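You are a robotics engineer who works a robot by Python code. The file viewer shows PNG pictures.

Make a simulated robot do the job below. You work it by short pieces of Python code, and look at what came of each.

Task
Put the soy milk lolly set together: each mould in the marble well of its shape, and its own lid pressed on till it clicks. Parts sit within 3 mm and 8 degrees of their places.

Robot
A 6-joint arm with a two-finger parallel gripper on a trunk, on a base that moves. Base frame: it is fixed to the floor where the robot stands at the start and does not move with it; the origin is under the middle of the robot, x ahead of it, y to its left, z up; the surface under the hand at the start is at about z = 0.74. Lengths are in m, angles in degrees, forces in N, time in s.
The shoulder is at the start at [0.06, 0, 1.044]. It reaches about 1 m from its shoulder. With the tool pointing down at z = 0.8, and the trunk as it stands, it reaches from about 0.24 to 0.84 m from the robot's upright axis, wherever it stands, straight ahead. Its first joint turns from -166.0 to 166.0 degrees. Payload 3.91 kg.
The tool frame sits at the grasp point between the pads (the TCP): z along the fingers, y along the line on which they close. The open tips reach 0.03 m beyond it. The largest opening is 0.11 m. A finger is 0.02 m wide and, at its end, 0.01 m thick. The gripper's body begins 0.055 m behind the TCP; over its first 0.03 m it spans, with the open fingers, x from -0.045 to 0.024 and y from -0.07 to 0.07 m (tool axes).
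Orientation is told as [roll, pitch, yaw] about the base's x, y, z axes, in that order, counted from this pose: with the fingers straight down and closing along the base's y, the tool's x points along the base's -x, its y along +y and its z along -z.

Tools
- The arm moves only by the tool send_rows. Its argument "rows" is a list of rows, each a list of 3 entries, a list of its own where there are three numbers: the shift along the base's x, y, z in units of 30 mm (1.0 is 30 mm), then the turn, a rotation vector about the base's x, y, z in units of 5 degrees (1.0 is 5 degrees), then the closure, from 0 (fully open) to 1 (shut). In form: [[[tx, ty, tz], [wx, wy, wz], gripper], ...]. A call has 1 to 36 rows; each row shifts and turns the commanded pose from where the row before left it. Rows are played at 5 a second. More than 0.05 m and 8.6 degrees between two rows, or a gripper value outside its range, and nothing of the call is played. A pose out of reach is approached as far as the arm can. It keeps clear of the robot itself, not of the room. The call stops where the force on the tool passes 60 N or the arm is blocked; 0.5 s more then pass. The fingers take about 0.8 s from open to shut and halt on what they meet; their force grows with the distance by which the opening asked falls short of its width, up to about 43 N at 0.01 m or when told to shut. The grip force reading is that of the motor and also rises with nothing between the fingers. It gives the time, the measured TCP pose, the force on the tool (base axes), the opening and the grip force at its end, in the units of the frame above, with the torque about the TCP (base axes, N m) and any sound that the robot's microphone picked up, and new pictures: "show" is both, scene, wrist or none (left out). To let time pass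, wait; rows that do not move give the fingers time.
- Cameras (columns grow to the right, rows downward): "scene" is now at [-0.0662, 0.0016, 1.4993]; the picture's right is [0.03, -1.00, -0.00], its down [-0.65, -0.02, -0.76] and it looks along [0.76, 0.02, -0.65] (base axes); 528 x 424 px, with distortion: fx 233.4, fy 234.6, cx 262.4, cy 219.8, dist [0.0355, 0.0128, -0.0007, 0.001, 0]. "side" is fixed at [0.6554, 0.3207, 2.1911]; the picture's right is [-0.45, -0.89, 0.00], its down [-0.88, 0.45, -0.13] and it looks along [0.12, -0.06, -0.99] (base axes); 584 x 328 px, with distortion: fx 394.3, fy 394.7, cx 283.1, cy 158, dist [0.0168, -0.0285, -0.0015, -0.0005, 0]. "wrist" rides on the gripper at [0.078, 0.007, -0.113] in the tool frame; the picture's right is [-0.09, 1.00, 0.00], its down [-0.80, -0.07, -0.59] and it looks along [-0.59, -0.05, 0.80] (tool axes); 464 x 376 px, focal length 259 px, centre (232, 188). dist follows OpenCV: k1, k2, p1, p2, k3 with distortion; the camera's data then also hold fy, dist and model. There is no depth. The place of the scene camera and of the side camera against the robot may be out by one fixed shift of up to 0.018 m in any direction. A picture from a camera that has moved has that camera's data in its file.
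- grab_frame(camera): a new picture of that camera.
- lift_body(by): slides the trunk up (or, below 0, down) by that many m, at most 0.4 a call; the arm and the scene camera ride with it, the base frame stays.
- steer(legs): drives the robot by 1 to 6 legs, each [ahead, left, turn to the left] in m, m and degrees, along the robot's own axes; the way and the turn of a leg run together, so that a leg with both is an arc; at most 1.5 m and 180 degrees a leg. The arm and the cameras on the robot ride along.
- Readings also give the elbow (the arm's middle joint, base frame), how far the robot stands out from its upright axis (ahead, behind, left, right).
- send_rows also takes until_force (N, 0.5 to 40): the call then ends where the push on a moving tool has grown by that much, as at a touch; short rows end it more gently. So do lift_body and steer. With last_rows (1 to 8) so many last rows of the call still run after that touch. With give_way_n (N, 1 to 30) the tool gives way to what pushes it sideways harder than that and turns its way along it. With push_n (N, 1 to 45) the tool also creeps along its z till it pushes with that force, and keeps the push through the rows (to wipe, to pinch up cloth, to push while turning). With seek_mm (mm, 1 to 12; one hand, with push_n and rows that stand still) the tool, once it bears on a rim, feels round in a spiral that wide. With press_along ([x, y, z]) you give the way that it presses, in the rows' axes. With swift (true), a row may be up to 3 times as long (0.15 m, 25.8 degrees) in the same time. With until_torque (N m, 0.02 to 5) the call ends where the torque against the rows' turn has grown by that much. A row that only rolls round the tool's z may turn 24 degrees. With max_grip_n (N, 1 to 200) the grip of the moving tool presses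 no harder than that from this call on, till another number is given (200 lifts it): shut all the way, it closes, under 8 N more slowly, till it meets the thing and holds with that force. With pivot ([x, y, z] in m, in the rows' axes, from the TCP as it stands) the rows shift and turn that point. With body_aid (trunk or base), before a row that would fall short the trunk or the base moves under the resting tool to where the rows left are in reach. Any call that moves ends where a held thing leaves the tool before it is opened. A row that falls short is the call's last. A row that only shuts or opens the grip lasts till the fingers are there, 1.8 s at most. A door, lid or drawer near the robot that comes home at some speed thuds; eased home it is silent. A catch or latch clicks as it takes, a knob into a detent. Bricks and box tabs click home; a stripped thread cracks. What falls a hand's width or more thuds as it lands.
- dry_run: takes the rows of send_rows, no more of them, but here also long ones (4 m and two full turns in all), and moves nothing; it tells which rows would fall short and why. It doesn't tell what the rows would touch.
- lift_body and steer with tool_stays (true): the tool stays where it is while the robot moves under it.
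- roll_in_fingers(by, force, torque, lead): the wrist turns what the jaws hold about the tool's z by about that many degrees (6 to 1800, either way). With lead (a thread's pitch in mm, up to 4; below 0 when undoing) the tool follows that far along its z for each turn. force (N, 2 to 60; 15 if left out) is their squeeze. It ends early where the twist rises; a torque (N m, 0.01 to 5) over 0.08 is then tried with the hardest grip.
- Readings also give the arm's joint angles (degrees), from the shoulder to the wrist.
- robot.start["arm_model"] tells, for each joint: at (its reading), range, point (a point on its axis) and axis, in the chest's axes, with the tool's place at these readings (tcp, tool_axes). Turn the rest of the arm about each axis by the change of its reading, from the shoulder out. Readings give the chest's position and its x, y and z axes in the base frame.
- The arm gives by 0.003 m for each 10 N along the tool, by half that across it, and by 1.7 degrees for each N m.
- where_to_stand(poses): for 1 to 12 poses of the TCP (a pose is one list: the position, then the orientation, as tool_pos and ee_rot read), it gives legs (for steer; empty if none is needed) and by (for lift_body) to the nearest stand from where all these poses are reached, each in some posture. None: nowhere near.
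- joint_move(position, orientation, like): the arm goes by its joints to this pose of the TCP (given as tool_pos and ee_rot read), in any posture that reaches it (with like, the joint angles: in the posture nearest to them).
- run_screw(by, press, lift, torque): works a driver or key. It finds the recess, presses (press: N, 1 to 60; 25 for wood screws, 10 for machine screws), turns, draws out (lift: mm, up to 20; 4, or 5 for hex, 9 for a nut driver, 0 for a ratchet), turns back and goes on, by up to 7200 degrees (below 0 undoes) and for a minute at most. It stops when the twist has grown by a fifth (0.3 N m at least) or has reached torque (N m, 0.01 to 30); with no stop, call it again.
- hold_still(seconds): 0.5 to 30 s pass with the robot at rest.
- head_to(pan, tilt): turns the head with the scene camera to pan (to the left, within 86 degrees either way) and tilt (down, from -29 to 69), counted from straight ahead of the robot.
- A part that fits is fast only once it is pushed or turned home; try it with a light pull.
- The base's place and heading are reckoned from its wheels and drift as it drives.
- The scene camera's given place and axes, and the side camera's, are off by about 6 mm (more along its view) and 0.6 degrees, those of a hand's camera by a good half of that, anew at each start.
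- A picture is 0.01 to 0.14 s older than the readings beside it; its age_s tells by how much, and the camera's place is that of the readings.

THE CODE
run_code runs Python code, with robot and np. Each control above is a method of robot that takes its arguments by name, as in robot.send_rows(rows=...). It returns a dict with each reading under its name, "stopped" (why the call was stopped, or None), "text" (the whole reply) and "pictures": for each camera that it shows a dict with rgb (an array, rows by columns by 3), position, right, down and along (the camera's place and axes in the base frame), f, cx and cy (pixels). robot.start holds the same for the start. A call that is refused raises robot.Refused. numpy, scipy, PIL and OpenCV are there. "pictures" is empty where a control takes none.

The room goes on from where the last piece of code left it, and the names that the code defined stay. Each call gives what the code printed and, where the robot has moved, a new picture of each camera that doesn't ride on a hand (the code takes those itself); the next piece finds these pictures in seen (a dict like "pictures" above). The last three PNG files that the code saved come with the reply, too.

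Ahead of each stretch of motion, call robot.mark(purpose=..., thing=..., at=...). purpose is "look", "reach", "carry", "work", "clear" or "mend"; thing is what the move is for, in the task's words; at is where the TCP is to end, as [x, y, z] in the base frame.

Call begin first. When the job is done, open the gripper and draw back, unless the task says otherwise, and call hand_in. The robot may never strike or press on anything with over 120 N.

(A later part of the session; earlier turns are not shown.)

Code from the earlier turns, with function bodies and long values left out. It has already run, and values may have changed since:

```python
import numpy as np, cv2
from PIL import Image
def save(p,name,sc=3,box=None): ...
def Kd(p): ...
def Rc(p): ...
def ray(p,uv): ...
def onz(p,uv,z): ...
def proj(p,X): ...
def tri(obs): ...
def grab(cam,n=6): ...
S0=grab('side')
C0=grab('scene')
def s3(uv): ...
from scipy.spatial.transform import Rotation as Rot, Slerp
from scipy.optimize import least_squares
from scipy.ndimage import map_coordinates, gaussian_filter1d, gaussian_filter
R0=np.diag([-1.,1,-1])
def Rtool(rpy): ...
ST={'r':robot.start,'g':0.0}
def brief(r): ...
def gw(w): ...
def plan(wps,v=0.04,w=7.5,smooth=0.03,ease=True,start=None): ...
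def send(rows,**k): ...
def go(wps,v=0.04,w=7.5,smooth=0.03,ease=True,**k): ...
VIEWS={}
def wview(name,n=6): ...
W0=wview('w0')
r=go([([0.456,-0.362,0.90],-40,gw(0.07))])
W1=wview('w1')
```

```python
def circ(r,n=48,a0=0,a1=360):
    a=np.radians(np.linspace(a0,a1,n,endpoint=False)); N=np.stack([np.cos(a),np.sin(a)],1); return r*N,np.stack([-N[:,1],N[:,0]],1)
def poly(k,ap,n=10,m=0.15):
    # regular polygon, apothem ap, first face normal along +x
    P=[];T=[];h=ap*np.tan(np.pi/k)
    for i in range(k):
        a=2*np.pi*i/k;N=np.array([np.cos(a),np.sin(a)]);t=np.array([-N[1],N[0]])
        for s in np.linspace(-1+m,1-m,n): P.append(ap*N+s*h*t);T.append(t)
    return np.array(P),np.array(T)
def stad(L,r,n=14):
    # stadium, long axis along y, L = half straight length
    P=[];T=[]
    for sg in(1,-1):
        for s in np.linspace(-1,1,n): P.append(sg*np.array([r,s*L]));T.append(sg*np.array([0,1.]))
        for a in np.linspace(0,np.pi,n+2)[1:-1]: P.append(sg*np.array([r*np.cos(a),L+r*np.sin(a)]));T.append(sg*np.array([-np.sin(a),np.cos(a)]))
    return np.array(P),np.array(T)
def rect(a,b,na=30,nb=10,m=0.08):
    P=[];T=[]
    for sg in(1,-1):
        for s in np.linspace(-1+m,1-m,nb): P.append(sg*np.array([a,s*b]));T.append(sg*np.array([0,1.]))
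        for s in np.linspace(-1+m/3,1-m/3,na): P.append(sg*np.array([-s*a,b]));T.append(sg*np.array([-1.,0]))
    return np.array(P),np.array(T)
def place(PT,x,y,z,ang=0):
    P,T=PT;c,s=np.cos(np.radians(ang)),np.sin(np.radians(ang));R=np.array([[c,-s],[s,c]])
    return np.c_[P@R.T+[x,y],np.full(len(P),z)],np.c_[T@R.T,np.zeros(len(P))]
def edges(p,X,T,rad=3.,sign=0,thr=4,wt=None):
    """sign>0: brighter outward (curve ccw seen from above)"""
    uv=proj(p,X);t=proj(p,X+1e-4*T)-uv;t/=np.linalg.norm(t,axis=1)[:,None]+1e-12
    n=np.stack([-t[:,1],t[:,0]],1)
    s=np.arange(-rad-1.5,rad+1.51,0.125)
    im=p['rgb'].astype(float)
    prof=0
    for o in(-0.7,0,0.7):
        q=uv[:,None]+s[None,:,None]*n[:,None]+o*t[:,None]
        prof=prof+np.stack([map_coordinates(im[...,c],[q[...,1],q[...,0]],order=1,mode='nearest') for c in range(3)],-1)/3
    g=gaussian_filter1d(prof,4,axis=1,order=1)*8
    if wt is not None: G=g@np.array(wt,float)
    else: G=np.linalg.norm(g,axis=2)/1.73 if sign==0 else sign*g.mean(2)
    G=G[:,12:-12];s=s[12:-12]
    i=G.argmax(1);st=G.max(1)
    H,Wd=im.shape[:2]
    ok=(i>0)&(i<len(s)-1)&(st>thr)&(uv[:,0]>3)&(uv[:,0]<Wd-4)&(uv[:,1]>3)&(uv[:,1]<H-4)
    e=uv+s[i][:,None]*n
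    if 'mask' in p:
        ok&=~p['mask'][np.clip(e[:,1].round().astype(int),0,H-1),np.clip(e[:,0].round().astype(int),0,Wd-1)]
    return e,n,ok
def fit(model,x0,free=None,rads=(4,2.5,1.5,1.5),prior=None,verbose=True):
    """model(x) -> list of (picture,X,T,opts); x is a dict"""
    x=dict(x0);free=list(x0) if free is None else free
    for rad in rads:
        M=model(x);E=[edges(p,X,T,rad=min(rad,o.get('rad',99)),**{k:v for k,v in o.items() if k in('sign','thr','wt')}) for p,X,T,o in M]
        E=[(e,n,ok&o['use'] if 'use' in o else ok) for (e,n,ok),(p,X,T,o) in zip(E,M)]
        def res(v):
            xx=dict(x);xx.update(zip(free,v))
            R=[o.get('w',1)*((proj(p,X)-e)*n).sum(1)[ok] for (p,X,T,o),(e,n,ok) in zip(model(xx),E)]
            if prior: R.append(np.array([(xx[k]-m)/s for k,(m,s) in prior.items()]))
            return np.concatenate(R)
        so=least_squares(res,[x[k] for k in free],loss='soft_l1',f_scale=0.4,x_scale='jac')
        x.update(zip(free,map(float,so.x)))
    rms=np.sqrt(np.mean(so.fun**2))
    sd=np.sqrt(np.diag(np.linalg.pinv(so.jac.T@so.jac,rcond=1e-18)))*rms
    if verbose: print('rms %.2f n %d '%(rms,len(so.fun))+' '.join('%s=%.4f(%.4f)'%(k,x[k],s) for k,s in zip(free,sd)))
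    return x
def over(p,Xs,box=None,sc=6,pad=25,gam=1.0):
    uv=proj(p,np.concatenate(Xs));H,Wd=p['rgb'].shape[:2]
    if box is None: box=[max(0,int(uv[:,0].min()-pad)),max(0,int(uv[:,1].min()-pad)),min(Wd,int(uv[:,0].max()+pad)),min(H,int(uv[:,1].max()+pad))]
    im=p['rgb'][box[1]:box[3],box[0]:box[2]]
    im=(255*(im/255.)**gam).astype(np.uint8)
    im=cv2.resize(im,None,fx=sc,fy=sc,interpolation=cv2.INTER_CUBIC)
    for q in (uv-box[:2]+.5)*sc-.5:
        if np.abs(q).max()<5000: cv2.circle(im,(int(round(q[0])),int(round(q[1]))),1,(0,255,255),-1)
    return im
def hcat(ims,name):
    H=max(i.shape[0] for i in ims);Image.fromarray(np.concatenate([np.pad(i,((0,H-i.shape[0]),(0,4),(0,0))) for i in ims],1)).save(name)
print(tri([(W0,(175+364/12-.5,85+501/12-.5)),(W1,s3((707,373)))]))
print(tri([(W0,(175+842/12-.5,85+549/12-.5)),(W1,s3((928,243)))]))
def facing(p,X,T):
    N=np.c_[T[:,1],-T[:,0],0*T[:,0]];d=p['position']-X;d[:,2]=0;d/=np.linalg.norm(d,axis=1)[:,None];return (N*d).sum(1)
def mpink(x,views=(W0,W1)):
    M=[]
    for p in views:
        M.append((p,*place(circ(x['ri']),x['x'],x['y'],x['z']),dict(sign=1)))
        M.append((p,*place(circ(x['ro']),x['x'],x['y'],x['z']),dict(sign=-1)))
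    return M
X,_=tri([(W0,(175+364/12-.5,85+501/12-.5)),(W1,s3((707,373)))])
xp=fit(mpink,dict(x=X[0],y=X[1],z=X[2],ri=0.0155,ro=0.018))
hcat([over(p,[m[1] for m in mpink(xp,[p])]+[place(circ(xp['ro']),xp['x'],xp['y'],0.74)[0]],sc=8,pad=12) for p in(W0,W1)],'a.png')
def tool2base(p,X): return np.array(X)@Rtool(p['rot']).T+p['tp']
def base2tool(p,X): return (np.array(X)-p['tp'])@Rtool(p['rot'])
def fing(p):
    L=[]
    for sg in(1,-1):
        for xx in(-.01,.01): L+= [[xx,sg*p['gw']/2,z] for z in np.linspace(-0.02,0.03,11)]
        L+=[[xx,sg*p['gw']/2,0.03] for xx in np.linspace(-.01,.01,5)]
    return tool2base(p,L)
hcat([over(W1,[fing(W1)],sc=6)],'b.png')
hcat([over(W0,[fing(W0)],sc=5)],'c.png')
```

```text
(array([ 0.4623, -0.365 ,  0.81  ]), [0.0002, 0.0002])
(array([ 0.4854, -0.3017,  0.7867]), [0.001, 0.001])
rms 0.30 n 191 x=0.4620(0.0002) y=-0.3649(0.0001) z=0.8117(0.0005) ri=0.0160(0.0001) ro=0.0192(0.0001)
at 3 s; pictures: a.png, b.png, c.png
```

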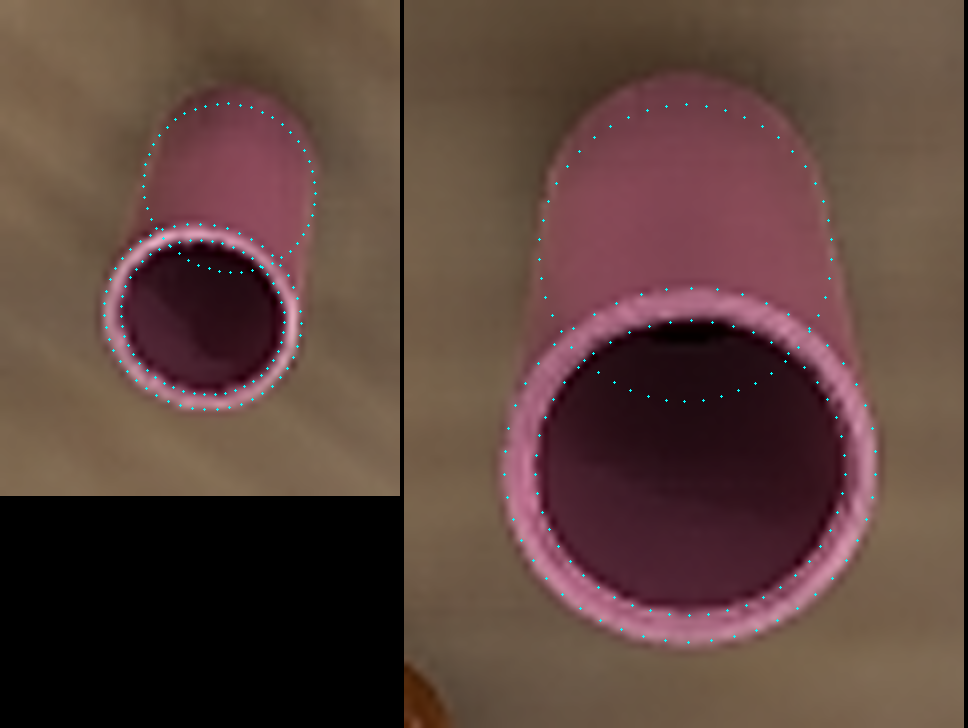

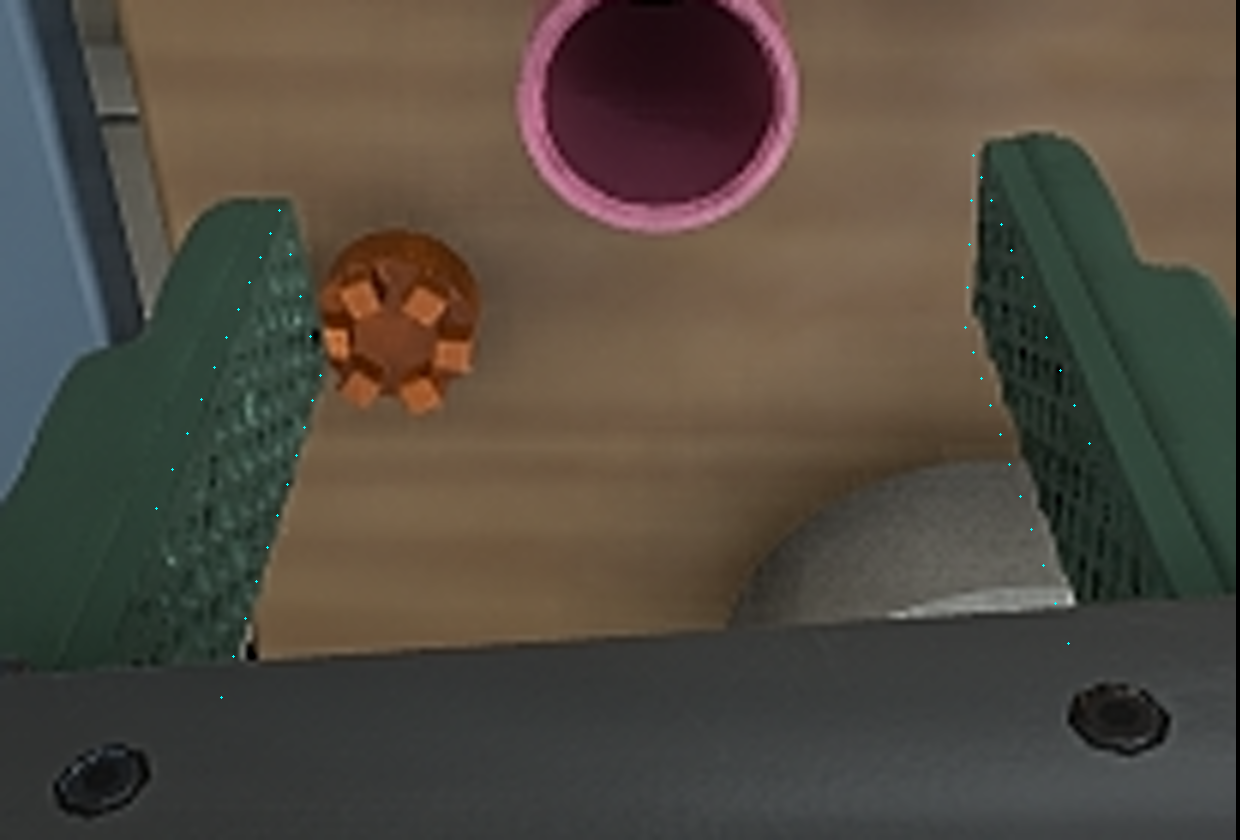

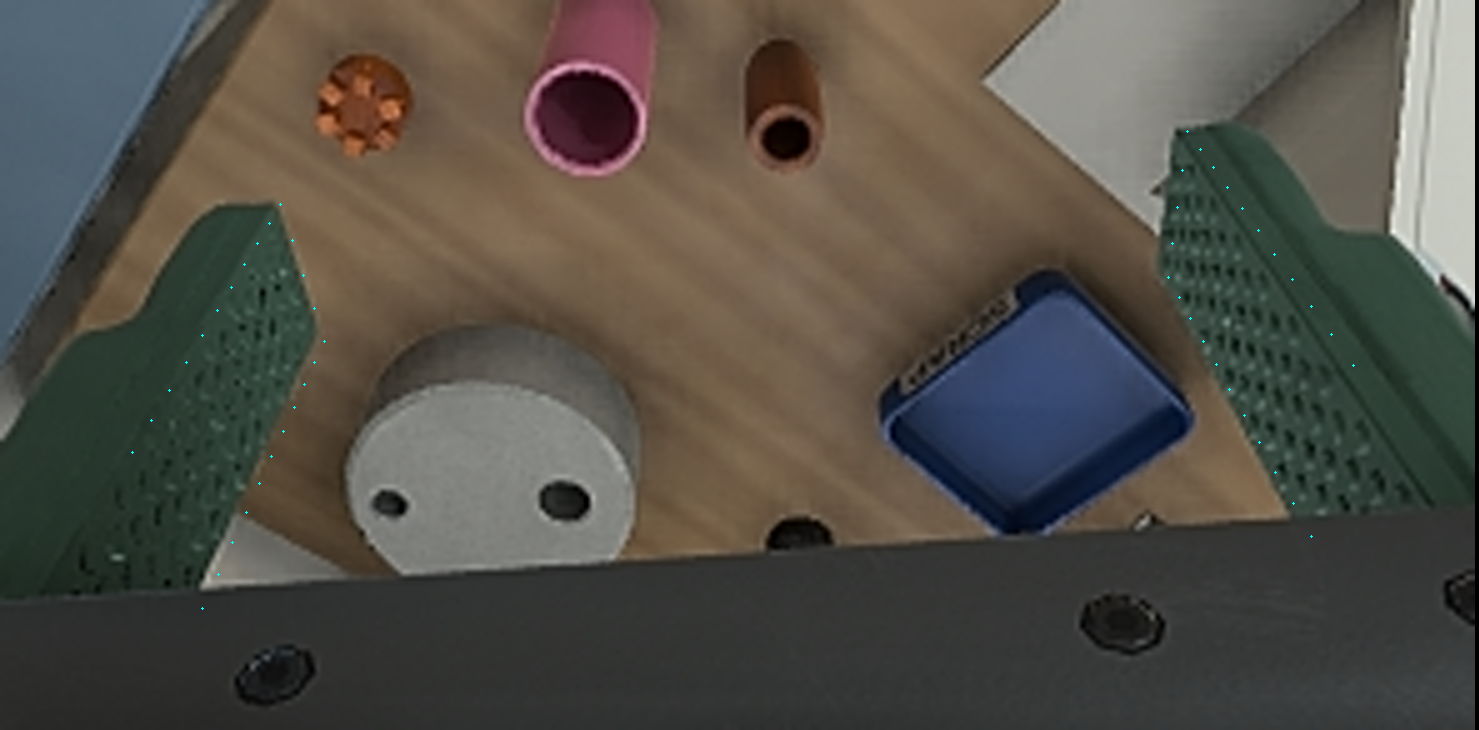

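```python
CT=np.array([0.078,0.007,-0.113])
RCT=Rtool([0,0,0]).T@Rc(W0)
def camtool(p):
    Rt=Rc(p)@RCT.T
    return p['position']-Rt@CT, Rot.from_matrix(Rt@R0.T).as_euler('xyz',degrees=True)
for p in (W0,W1): print(camtool(p),p['tp'],p['rot'])
for i in range(3): print(robot.grab_frame(camera='wrist')['pictures']['wrist']['position'])
print('cmd delta',np.array([0.4605,-0.364,0.820])-ST['r']['tool_pos'])
r=go([([0.4605,-0.364,0.820],-40,gw(0.058))],v=0.03)
W2=wview('w2'); save(W2,'a.png',3)
print(camtool(W2),camtool(W2)[0]-camtool(W1)[0],W2['tp']-W1['tp'])
```

```text
(array([ 0.3807, -0.3152,  1.0827]), array([0., 0., 0.])) [ 0.3804 -0.3137  1.0812] [ 0.   0.  -0.1]
(array([ 0.4554, -0.362 ,  0.9022]), array([ -0.1184,   0.2145, -39.9137])) [ 0.4551 -0.3628  0.9015] [  0.    0.2 -40. ]
[ 0.4005 -0.3067  1.0155]
[ 0.4005 -0.3067  1.0155]
[ 0.4005 -0.3067  1.0155]
cmd delta [ 0.0054 -0.0012 -0.0815]
{'time': 3.7, 'stopped': None, 'tool_pos': [0.4615, -0.3641, 0.8192], 'ee_rot': [-0.1, 0.1, -39.9], 'ft_force': [-0.2, -0.4, -0.3], 'wrist_torque': [0.01, -0.01, 0.0], 'gripper_width': 0.0599, 'gripper_force': 0.0, 'joint angles': [35.2, 56.2, 0.0, 81.2, -0.1, 42.5, 4.9], 'robot x, y, heading': [0.0018, 0.0002, 0.0], 'chest position': [-0.0, -0.0014, 1.0434]}
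  extra {"joints allow a turn about the tool's z of": [160.0, -170.0]}
(array([ 0.4625, -0.3646,  0.8184]), array([ -0.0705,  -0.016 , -39.8952])) [ 0.0071 -0.0026 -0.0838] [ 0.0064 -0.0013 -0.0823]
at 4 s; pictures: scene, side, a.png
```

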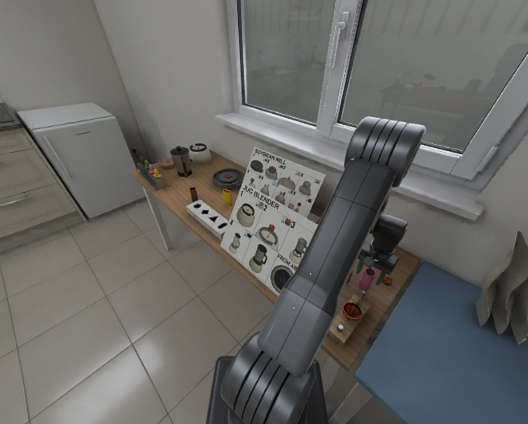

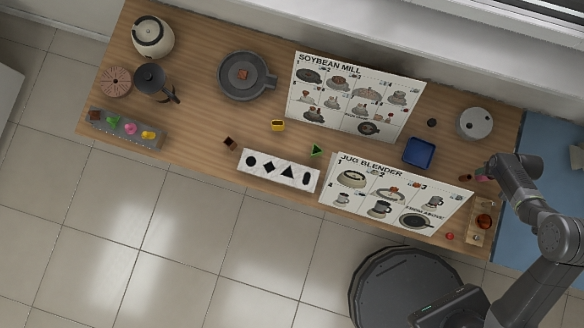

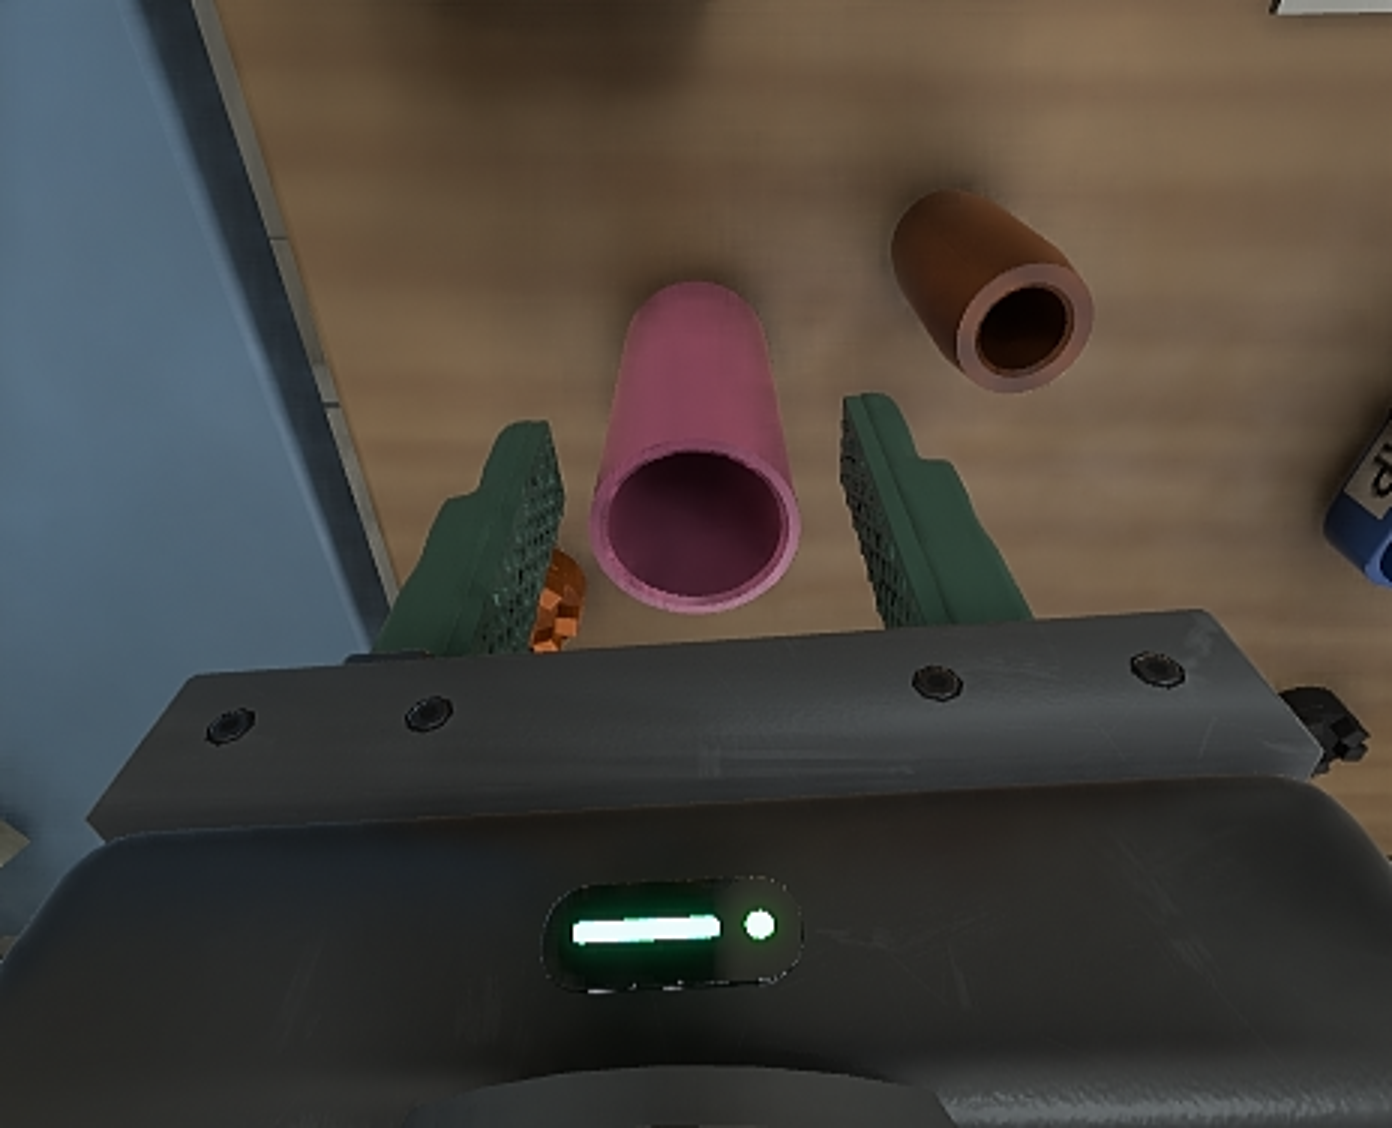

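```python
def handcal():
    Rs=[];Cs=[]
    for p in VIEWS.values():
        Rh=Rot.from_euler('xyz',p['rot'],degrees=True).as_matrix()
        Rs.append(Rh.T@Rc(p));Cs.append(Rh.T@(p['position']-p['tp']))
    return np.array(Cs),Rot.from_matrix(Rs).mean().as_matrix()
print(handcal())
HC={'c':np.array([-0.078,0.007,0.113]),'R':handcal()[1]}
def hv(p):
    q=dict(p);q['position']=HC['c'];q['right'],q['down'],q['along']=HC['R'].T;return q
def mp1(x,p):
    X,T=place(circ(x['ro']),x['x'],x['y'],x['z'])
    Xb,Tb=place(circ(x['ro'],24,120,240),x['x'],x['y'],x['z']-x['h'])
    return [(p,*place(circ(x['ro'],48,-105,105),x['x'],x['y'],x['z']),dict(wt=[-.3,1,-.9])),(p,Xb,Tb,dict(wt=[-.3,1,-.9])),(p,*place(circ(x['ri'],16,130,230),x['x'],x['y'],x['z']),dict(sign=1))]
for W,z in((W1,-0.088),(W2,-0.006)):
    q=hv(W)
    x=fit(lambda x:mp1(x,q),dict(x=0.006 if W is W1 else 0,y=0.002 if W is W1 else 0,z=z,ro=0.019,ri=0.0165,h=0.085),free=['x','y','z','h','ri'],rads=(6,4,2,1.5))
    hcat([over(q,[m[1] for m in mp1(x,q)],sc=8)],'a.png' if W is W1 else 'b.png')
def fingH(w):
    L=[]
    for sg in(1,-1):
        for xx in(-.01,.01): L+= [[xx,sg*w/2,-z] for z in np.linspace(-0.02,0.03,21)]
        L+=[[xx,sg*w/2,-0.03] for xx in np.linspace(-.01,.01,9)]
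    return np.array(L)
hcat([over(q,[fingH(W2['gw'])],sc=7,gam=0.7)],'c.png')
```

```text
(array([[-0.0777,  0.0054,  0.1145],
       [-0.0783,  0.0079,  0.1137],
       [-0.0771,  0.0072,  0.1121]]), array([[ 0.0876,  0.8005,  0.5929],
       [ 0.9962, -0.0706, -0.052 ],
       [ 0.0003,  0.5952, -0.8036]]))
rms 0.12 n 88 x=0.0063(0.0001) y=0.0023(0.0000) z=-0.0871(0.0003) h=0.0858(0.0004) ri=0.0163(0.0001)
rms 0.17 n 88 x=0.0001(0.0001) y=-0.0004(0.0000) z=-0.0029(0.0001) h=0.0859(0.0003) ri=0.0164(0.0001)
at 4 s; pictures: a.png, b.png, c.png
```

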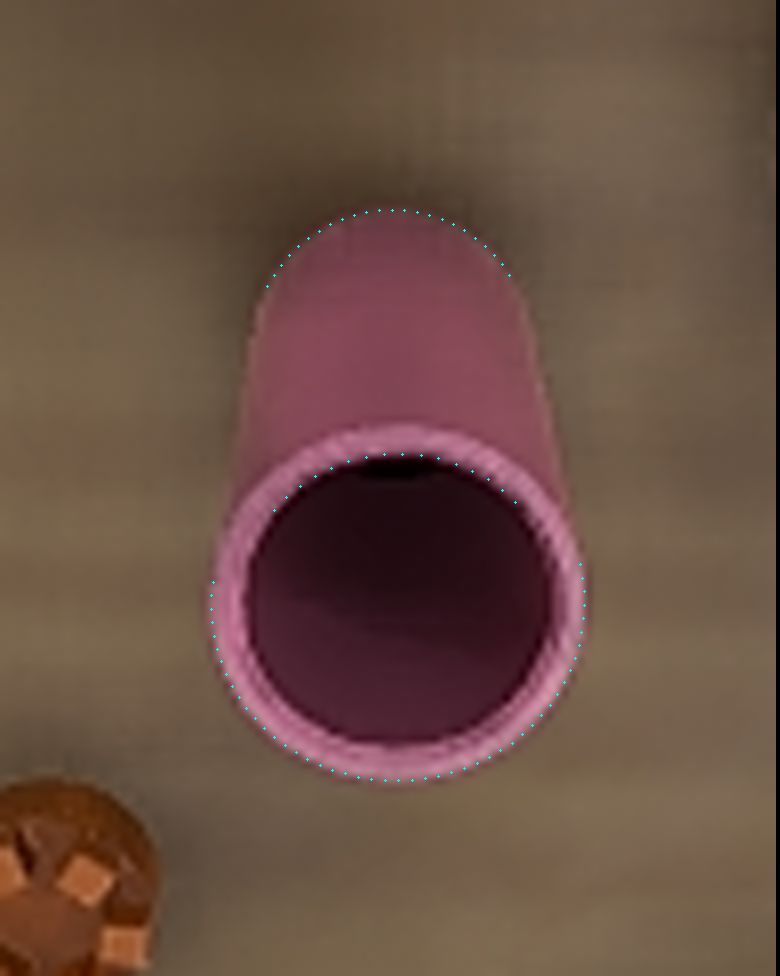

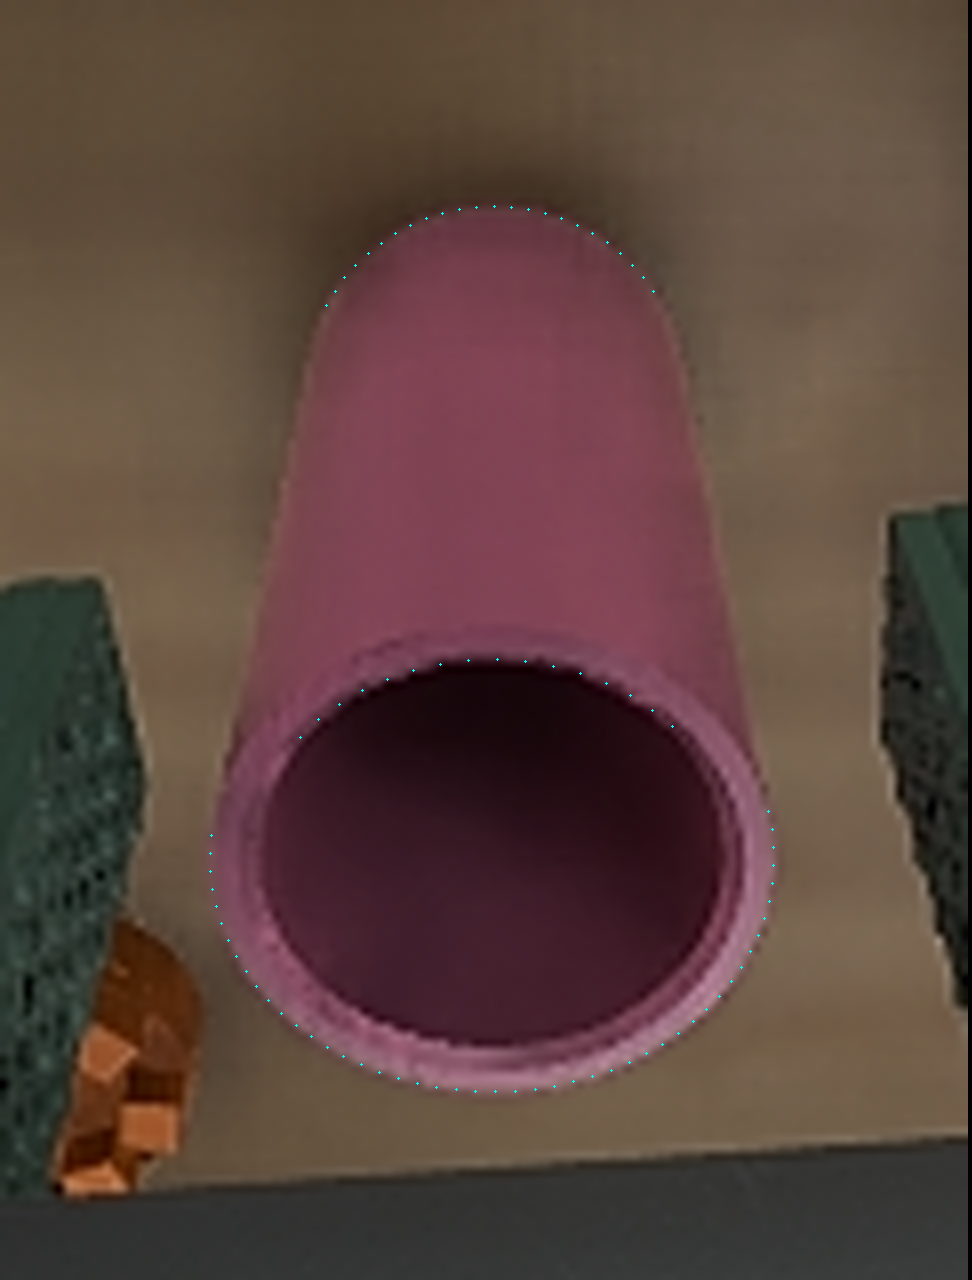

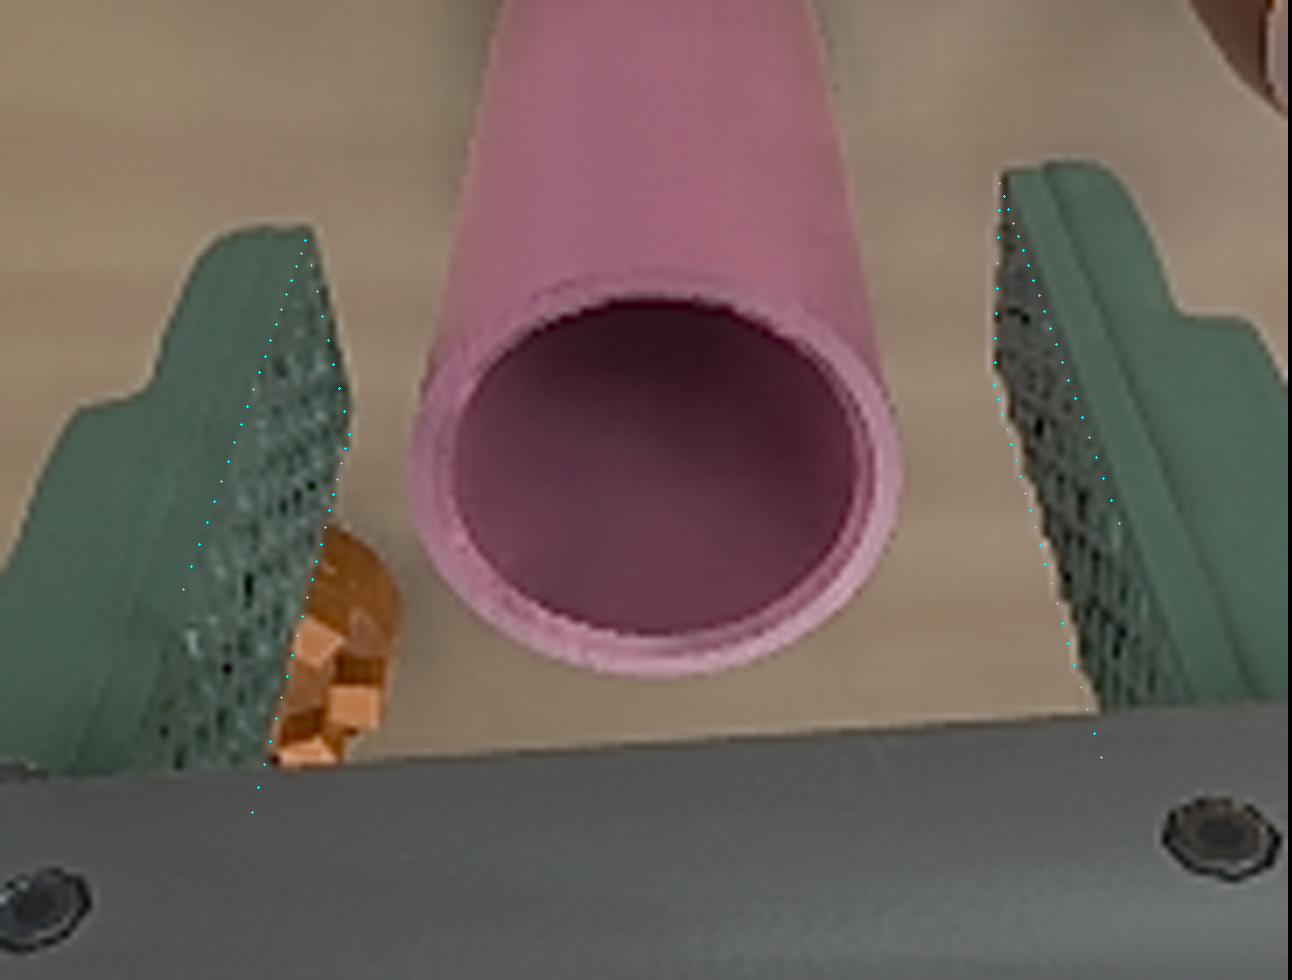

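```python
U=np.array([0.693,0.721,0]);V=np.array([0.721,-0.693,0])
Z3=[0,0,0]
r=send([[Z3,Z3,1.0]],max_grip_n=25);brief(r)
W3=wview('w3');q=hv(W3)
save(W3,'a.png',3)
print('bag',onz(C0,(490,325),0.74))
```

```text
{'time': 5.1, 'stopped': None, 'tool_pos': [0.4627, -0.3651, 0.8197], 'ee_rot': [0.0, 0.1, -39.9], 'ft_force': [0.8, -0.2, -0.6], 'wrist_torque': [-0.02, -0.03, 0.02], 'gripper_width': 0.0356, 'gripper_force': 24.0, 'joint angles': [35.3, 56.2, 0.0, 81.1, -0.1, 42.8, 4.7], 'robot x, y, heading': [0.0018, 0.0002, 0.0], 'chest position': [-0.0002, -0.0015, 1.0433]}
  extra {'mean force': [-0.19, 0.06, 0.03], "joints allow a turn about the tool's z of": [160.0, -170.0]}
bag [ 0.3326 -0.709   0.74  ]
at 5 s; pictures: scene, side, a.png
```

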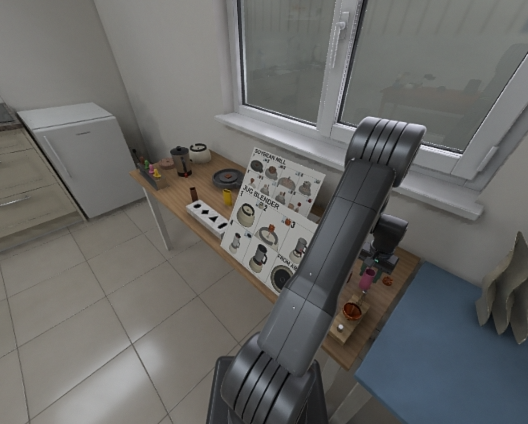

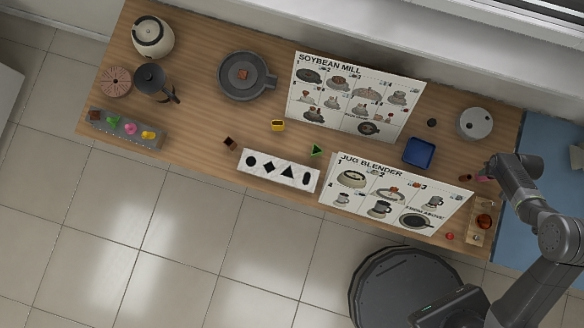

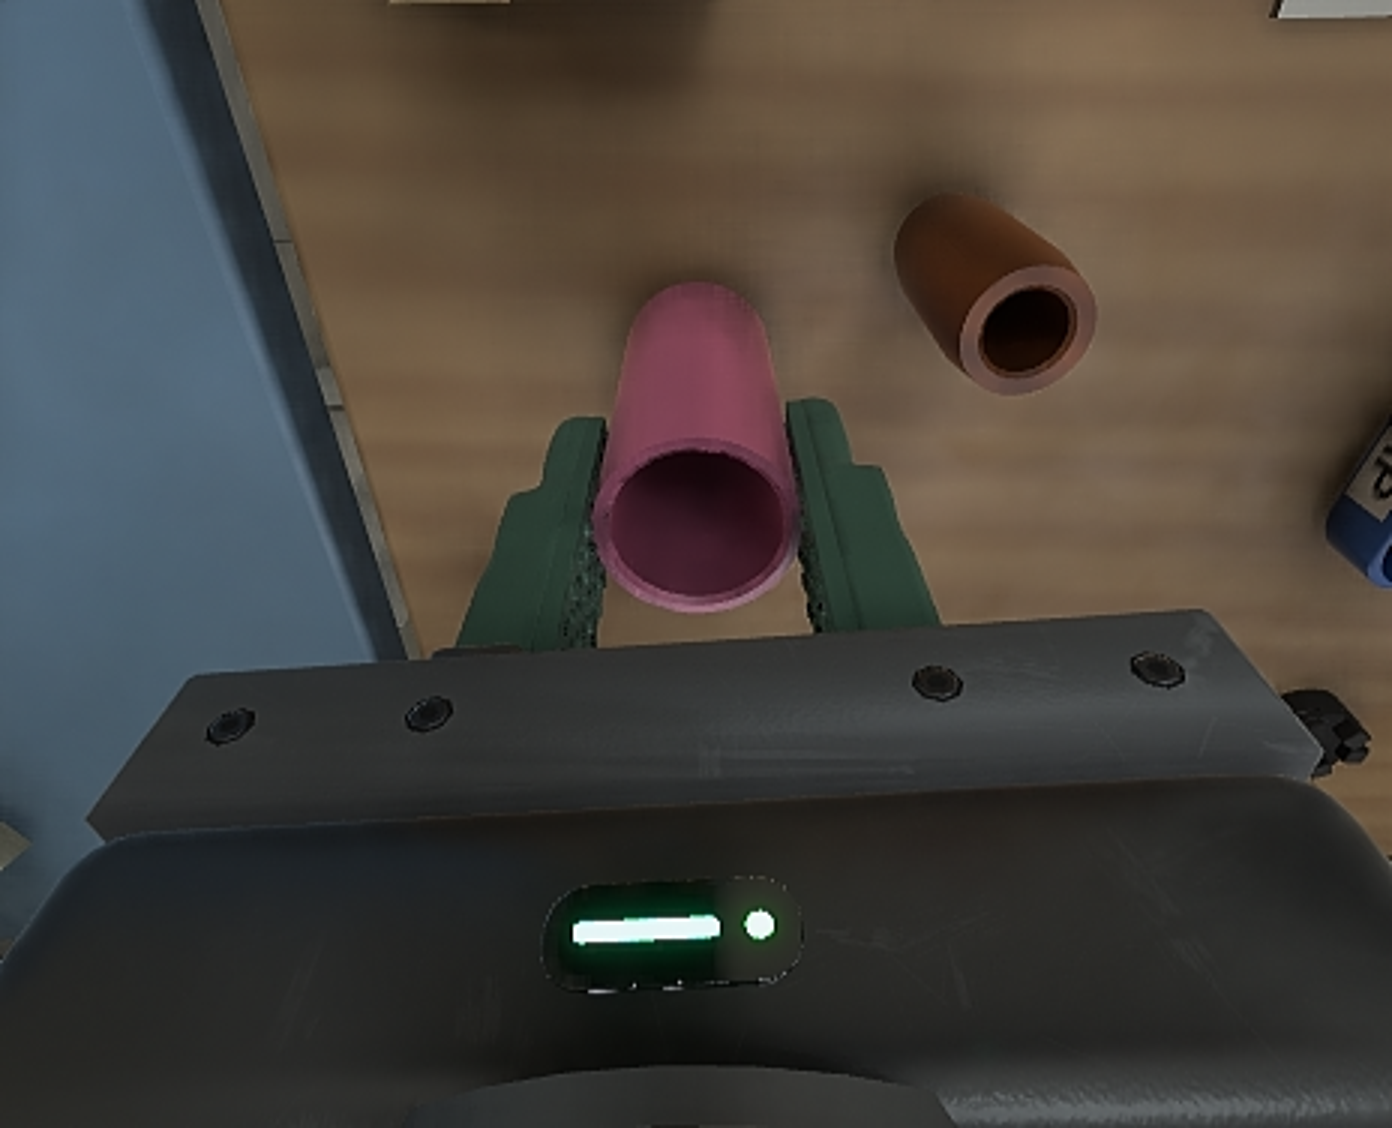

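```python
stand=0.98*U-0.05*V;print(stand)
robot.mark(purpose='carry',thing='pink round mould',at=[0.87,0.345,0.83])
r=go([([0.4625,-0.365,0.93],-42,1.0),([0.27,-0.36,1.14],-70,1.0)],v=0.045,smooth=0.06)
if not r['stopped'] and r['gripper_width']>0.03:
    r=robot.steer(legs=[[float(stand[0]),float(stand[1]),0]]);ST['r']=r;brief(r)
    W4=wview('w4');save(W4,'a.png',3)
```

```text
[0.6431 0.7412 0.    ]
{'time': 8.2, 'stopped': None, 'tool_pos': [0.2693, -0.358, 1.1398], 'ee_rot': [-0.2, -0.1, -70.0], 'ft_force': [-0.4, -0.8, -0.1], 'wrist_torque': [-0.01, -0.04, 0.01], 'gripper_width': 0.0356, 'gripper_force': 23.9, 'joint angles': [50.5, 15.5, 0.0, 87.0, -0.3, 77.4, 19.4], 'robot x, y, heading': [0.0018, 0.0002, 0.0], 'chest position': [0.0003, -0.0017, 1.044]}
  extra {"joints allow a turn about the tool's z of": [150.0, -190.0]}
{'time': 13.4, 'stopped': None, 'tool_pos': [0.9297, 0.3859, 1.1402], 'ee_rot': [-0.2, 0.0, -70.1], 'ft_force': [0.8, 0.5, -0.6], 'wrist_torque': [-0.02, 0.02, 0.03], 'gripper_width': 0.0356, 'gripper_force': 24.9, 'joint angles': [50.5, 15.5, 0.0, 87.0, -0.3, 77.4, 19.4], 'robot x, y, heading': [0.6609, 0.7479, -0.4], 'chest position': [0.664, 0.7426, 1.0449]}
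at 13 s; pictures: scene, side, a.png
```

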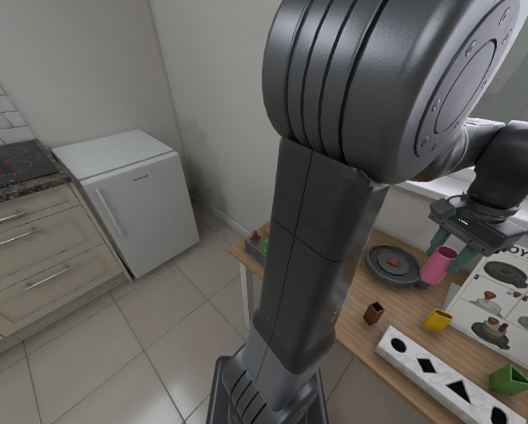

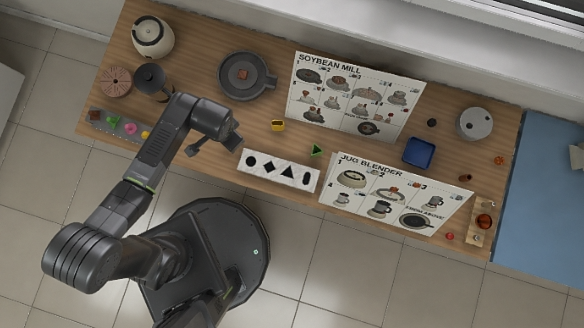

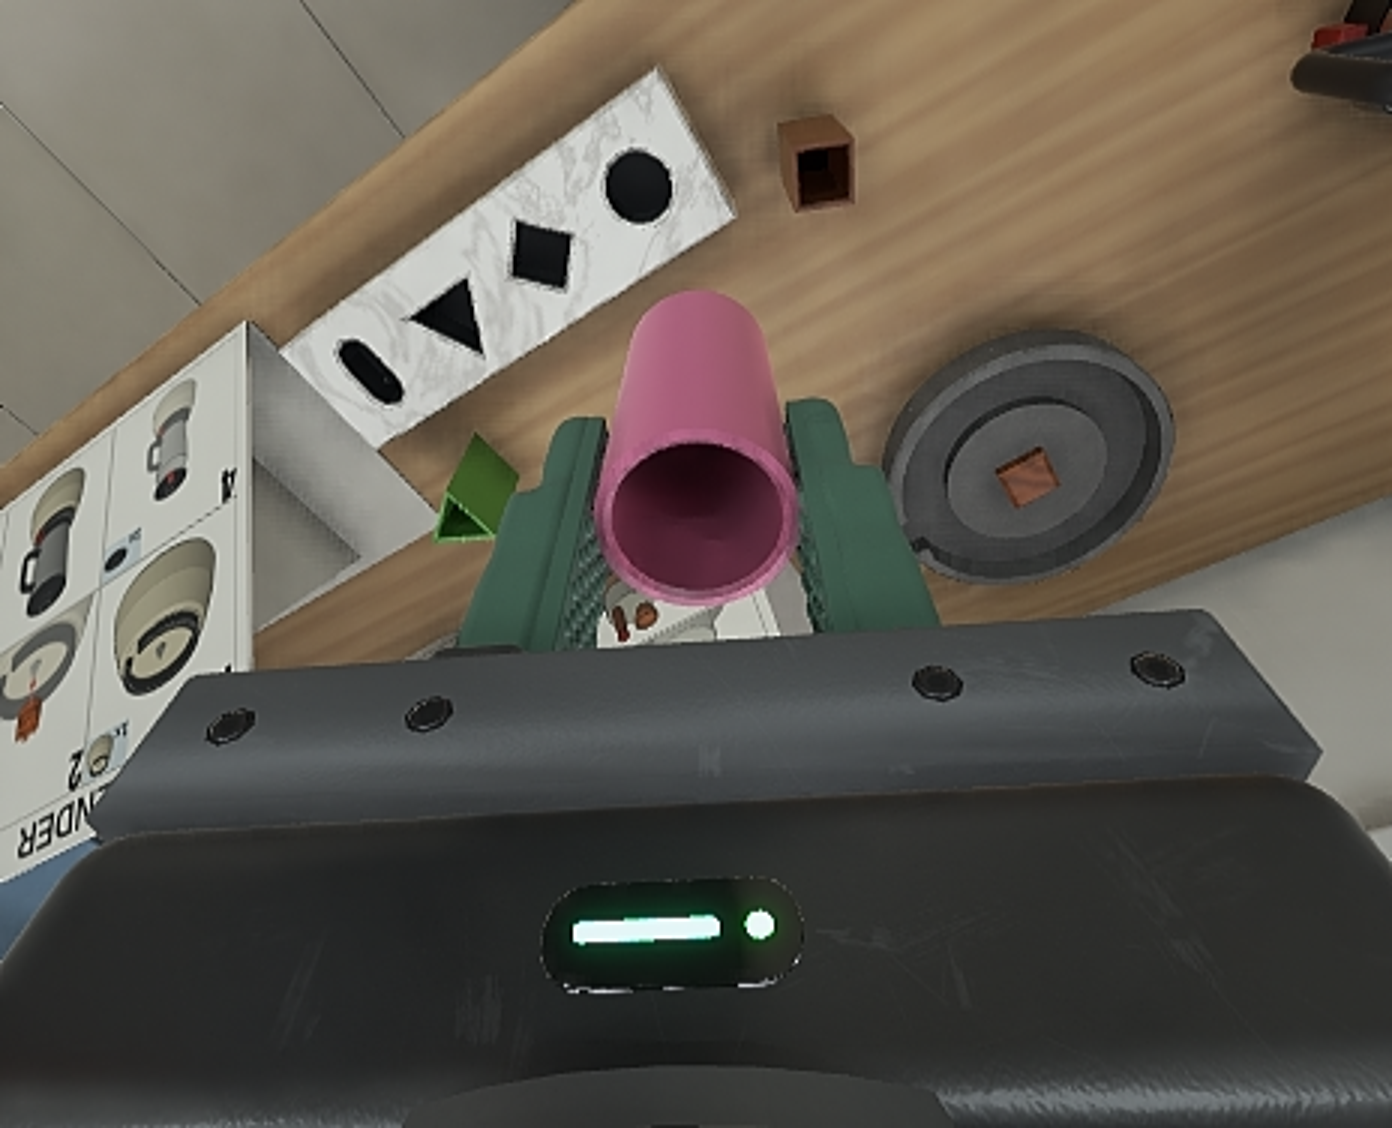

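```python
def pose3(PT,x,dz=0):
    P,T=PT
    R=Rot.from_euler('xyz',[x.get('rx',0),x.get('ry',0),0],degrees=True).as_matrix()@Rot.from_euler('z',x.get('a',0),degrees=True).as_matrix()
    if P.shape[1]==2: P=np.c_[P,np.full(len(P),dz)];T=np.c_[T,np.zeros(len(T))]
    return P@R.T+[x['x'],x['y'],x['z']],T@R.T
def mp2(x,p):
    return [(p,*pose3(circ(x['ro'],48,-100,100),x),dict(wt=[-.5,1,-.6])),(p,*pose3(circ(x['ro'],24,120,240),x,-x['h']),dict(wt=[-.3,1,-.9])),(p,*pose3(circ(x['ri'],24,120,240),x),dict(sign=1))]
ims=[]
for W in(W2,W3,W4):
    q=hv(W)
    x=fit(lambda x:mp2(x,q),dict(x=-0.002,y=0,z=0,ro=0.0185,ri=0.016,h=0.0836,rx=0,ry=0),free=['x','y','z','rx','ry'],rads=(6,4,2,1.5))
    ims.append(over(q,[m[1] for m in mp2(x,q)],sc=5,pad=15))
hcat(ims,'a.png')
save(W4,'b.png',8,(85,15,295,190))
C4=grab('scene');save(C4,'c.png',8,(350,230,528,424))
for n,uv in dict(wc=(638,186),ws=(541,255),wt=(455,318),wo=(370,371)).items(): print(n,onz(W4,s3(uv),0.78))
```

```text
rms 0.24 n 96 x=-0.0019(0.0001) y=-0.0001(0.0000) z=0.0001(0.0001) rx=-0.0094(0.0577) ry=0.0372(0.0472)
rms 0.33 n 96 x=-0.0017(0.0001) y=0.0003(0.0000) z=-0.0004(0.0002) rx=0.0633(0.0810) ry=-0.0797(0.0711)
rms 0.24 n 96 x=-0.0013(0.0001) y=0.0002(0.0000) z=-0.0031(0.0001) rx=-0.0603(0.0576) ry=-1.8989(0.0456)
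wc [0.8995 0.3673 0.78  ]
ws [0.8522 0.3166 0.78  ]
wt [0.806 0.266 0.78 ]
wo [0.7557 0.2173 0.78  ]
at 13 s; pictures: a.png, b.png, c.png
```

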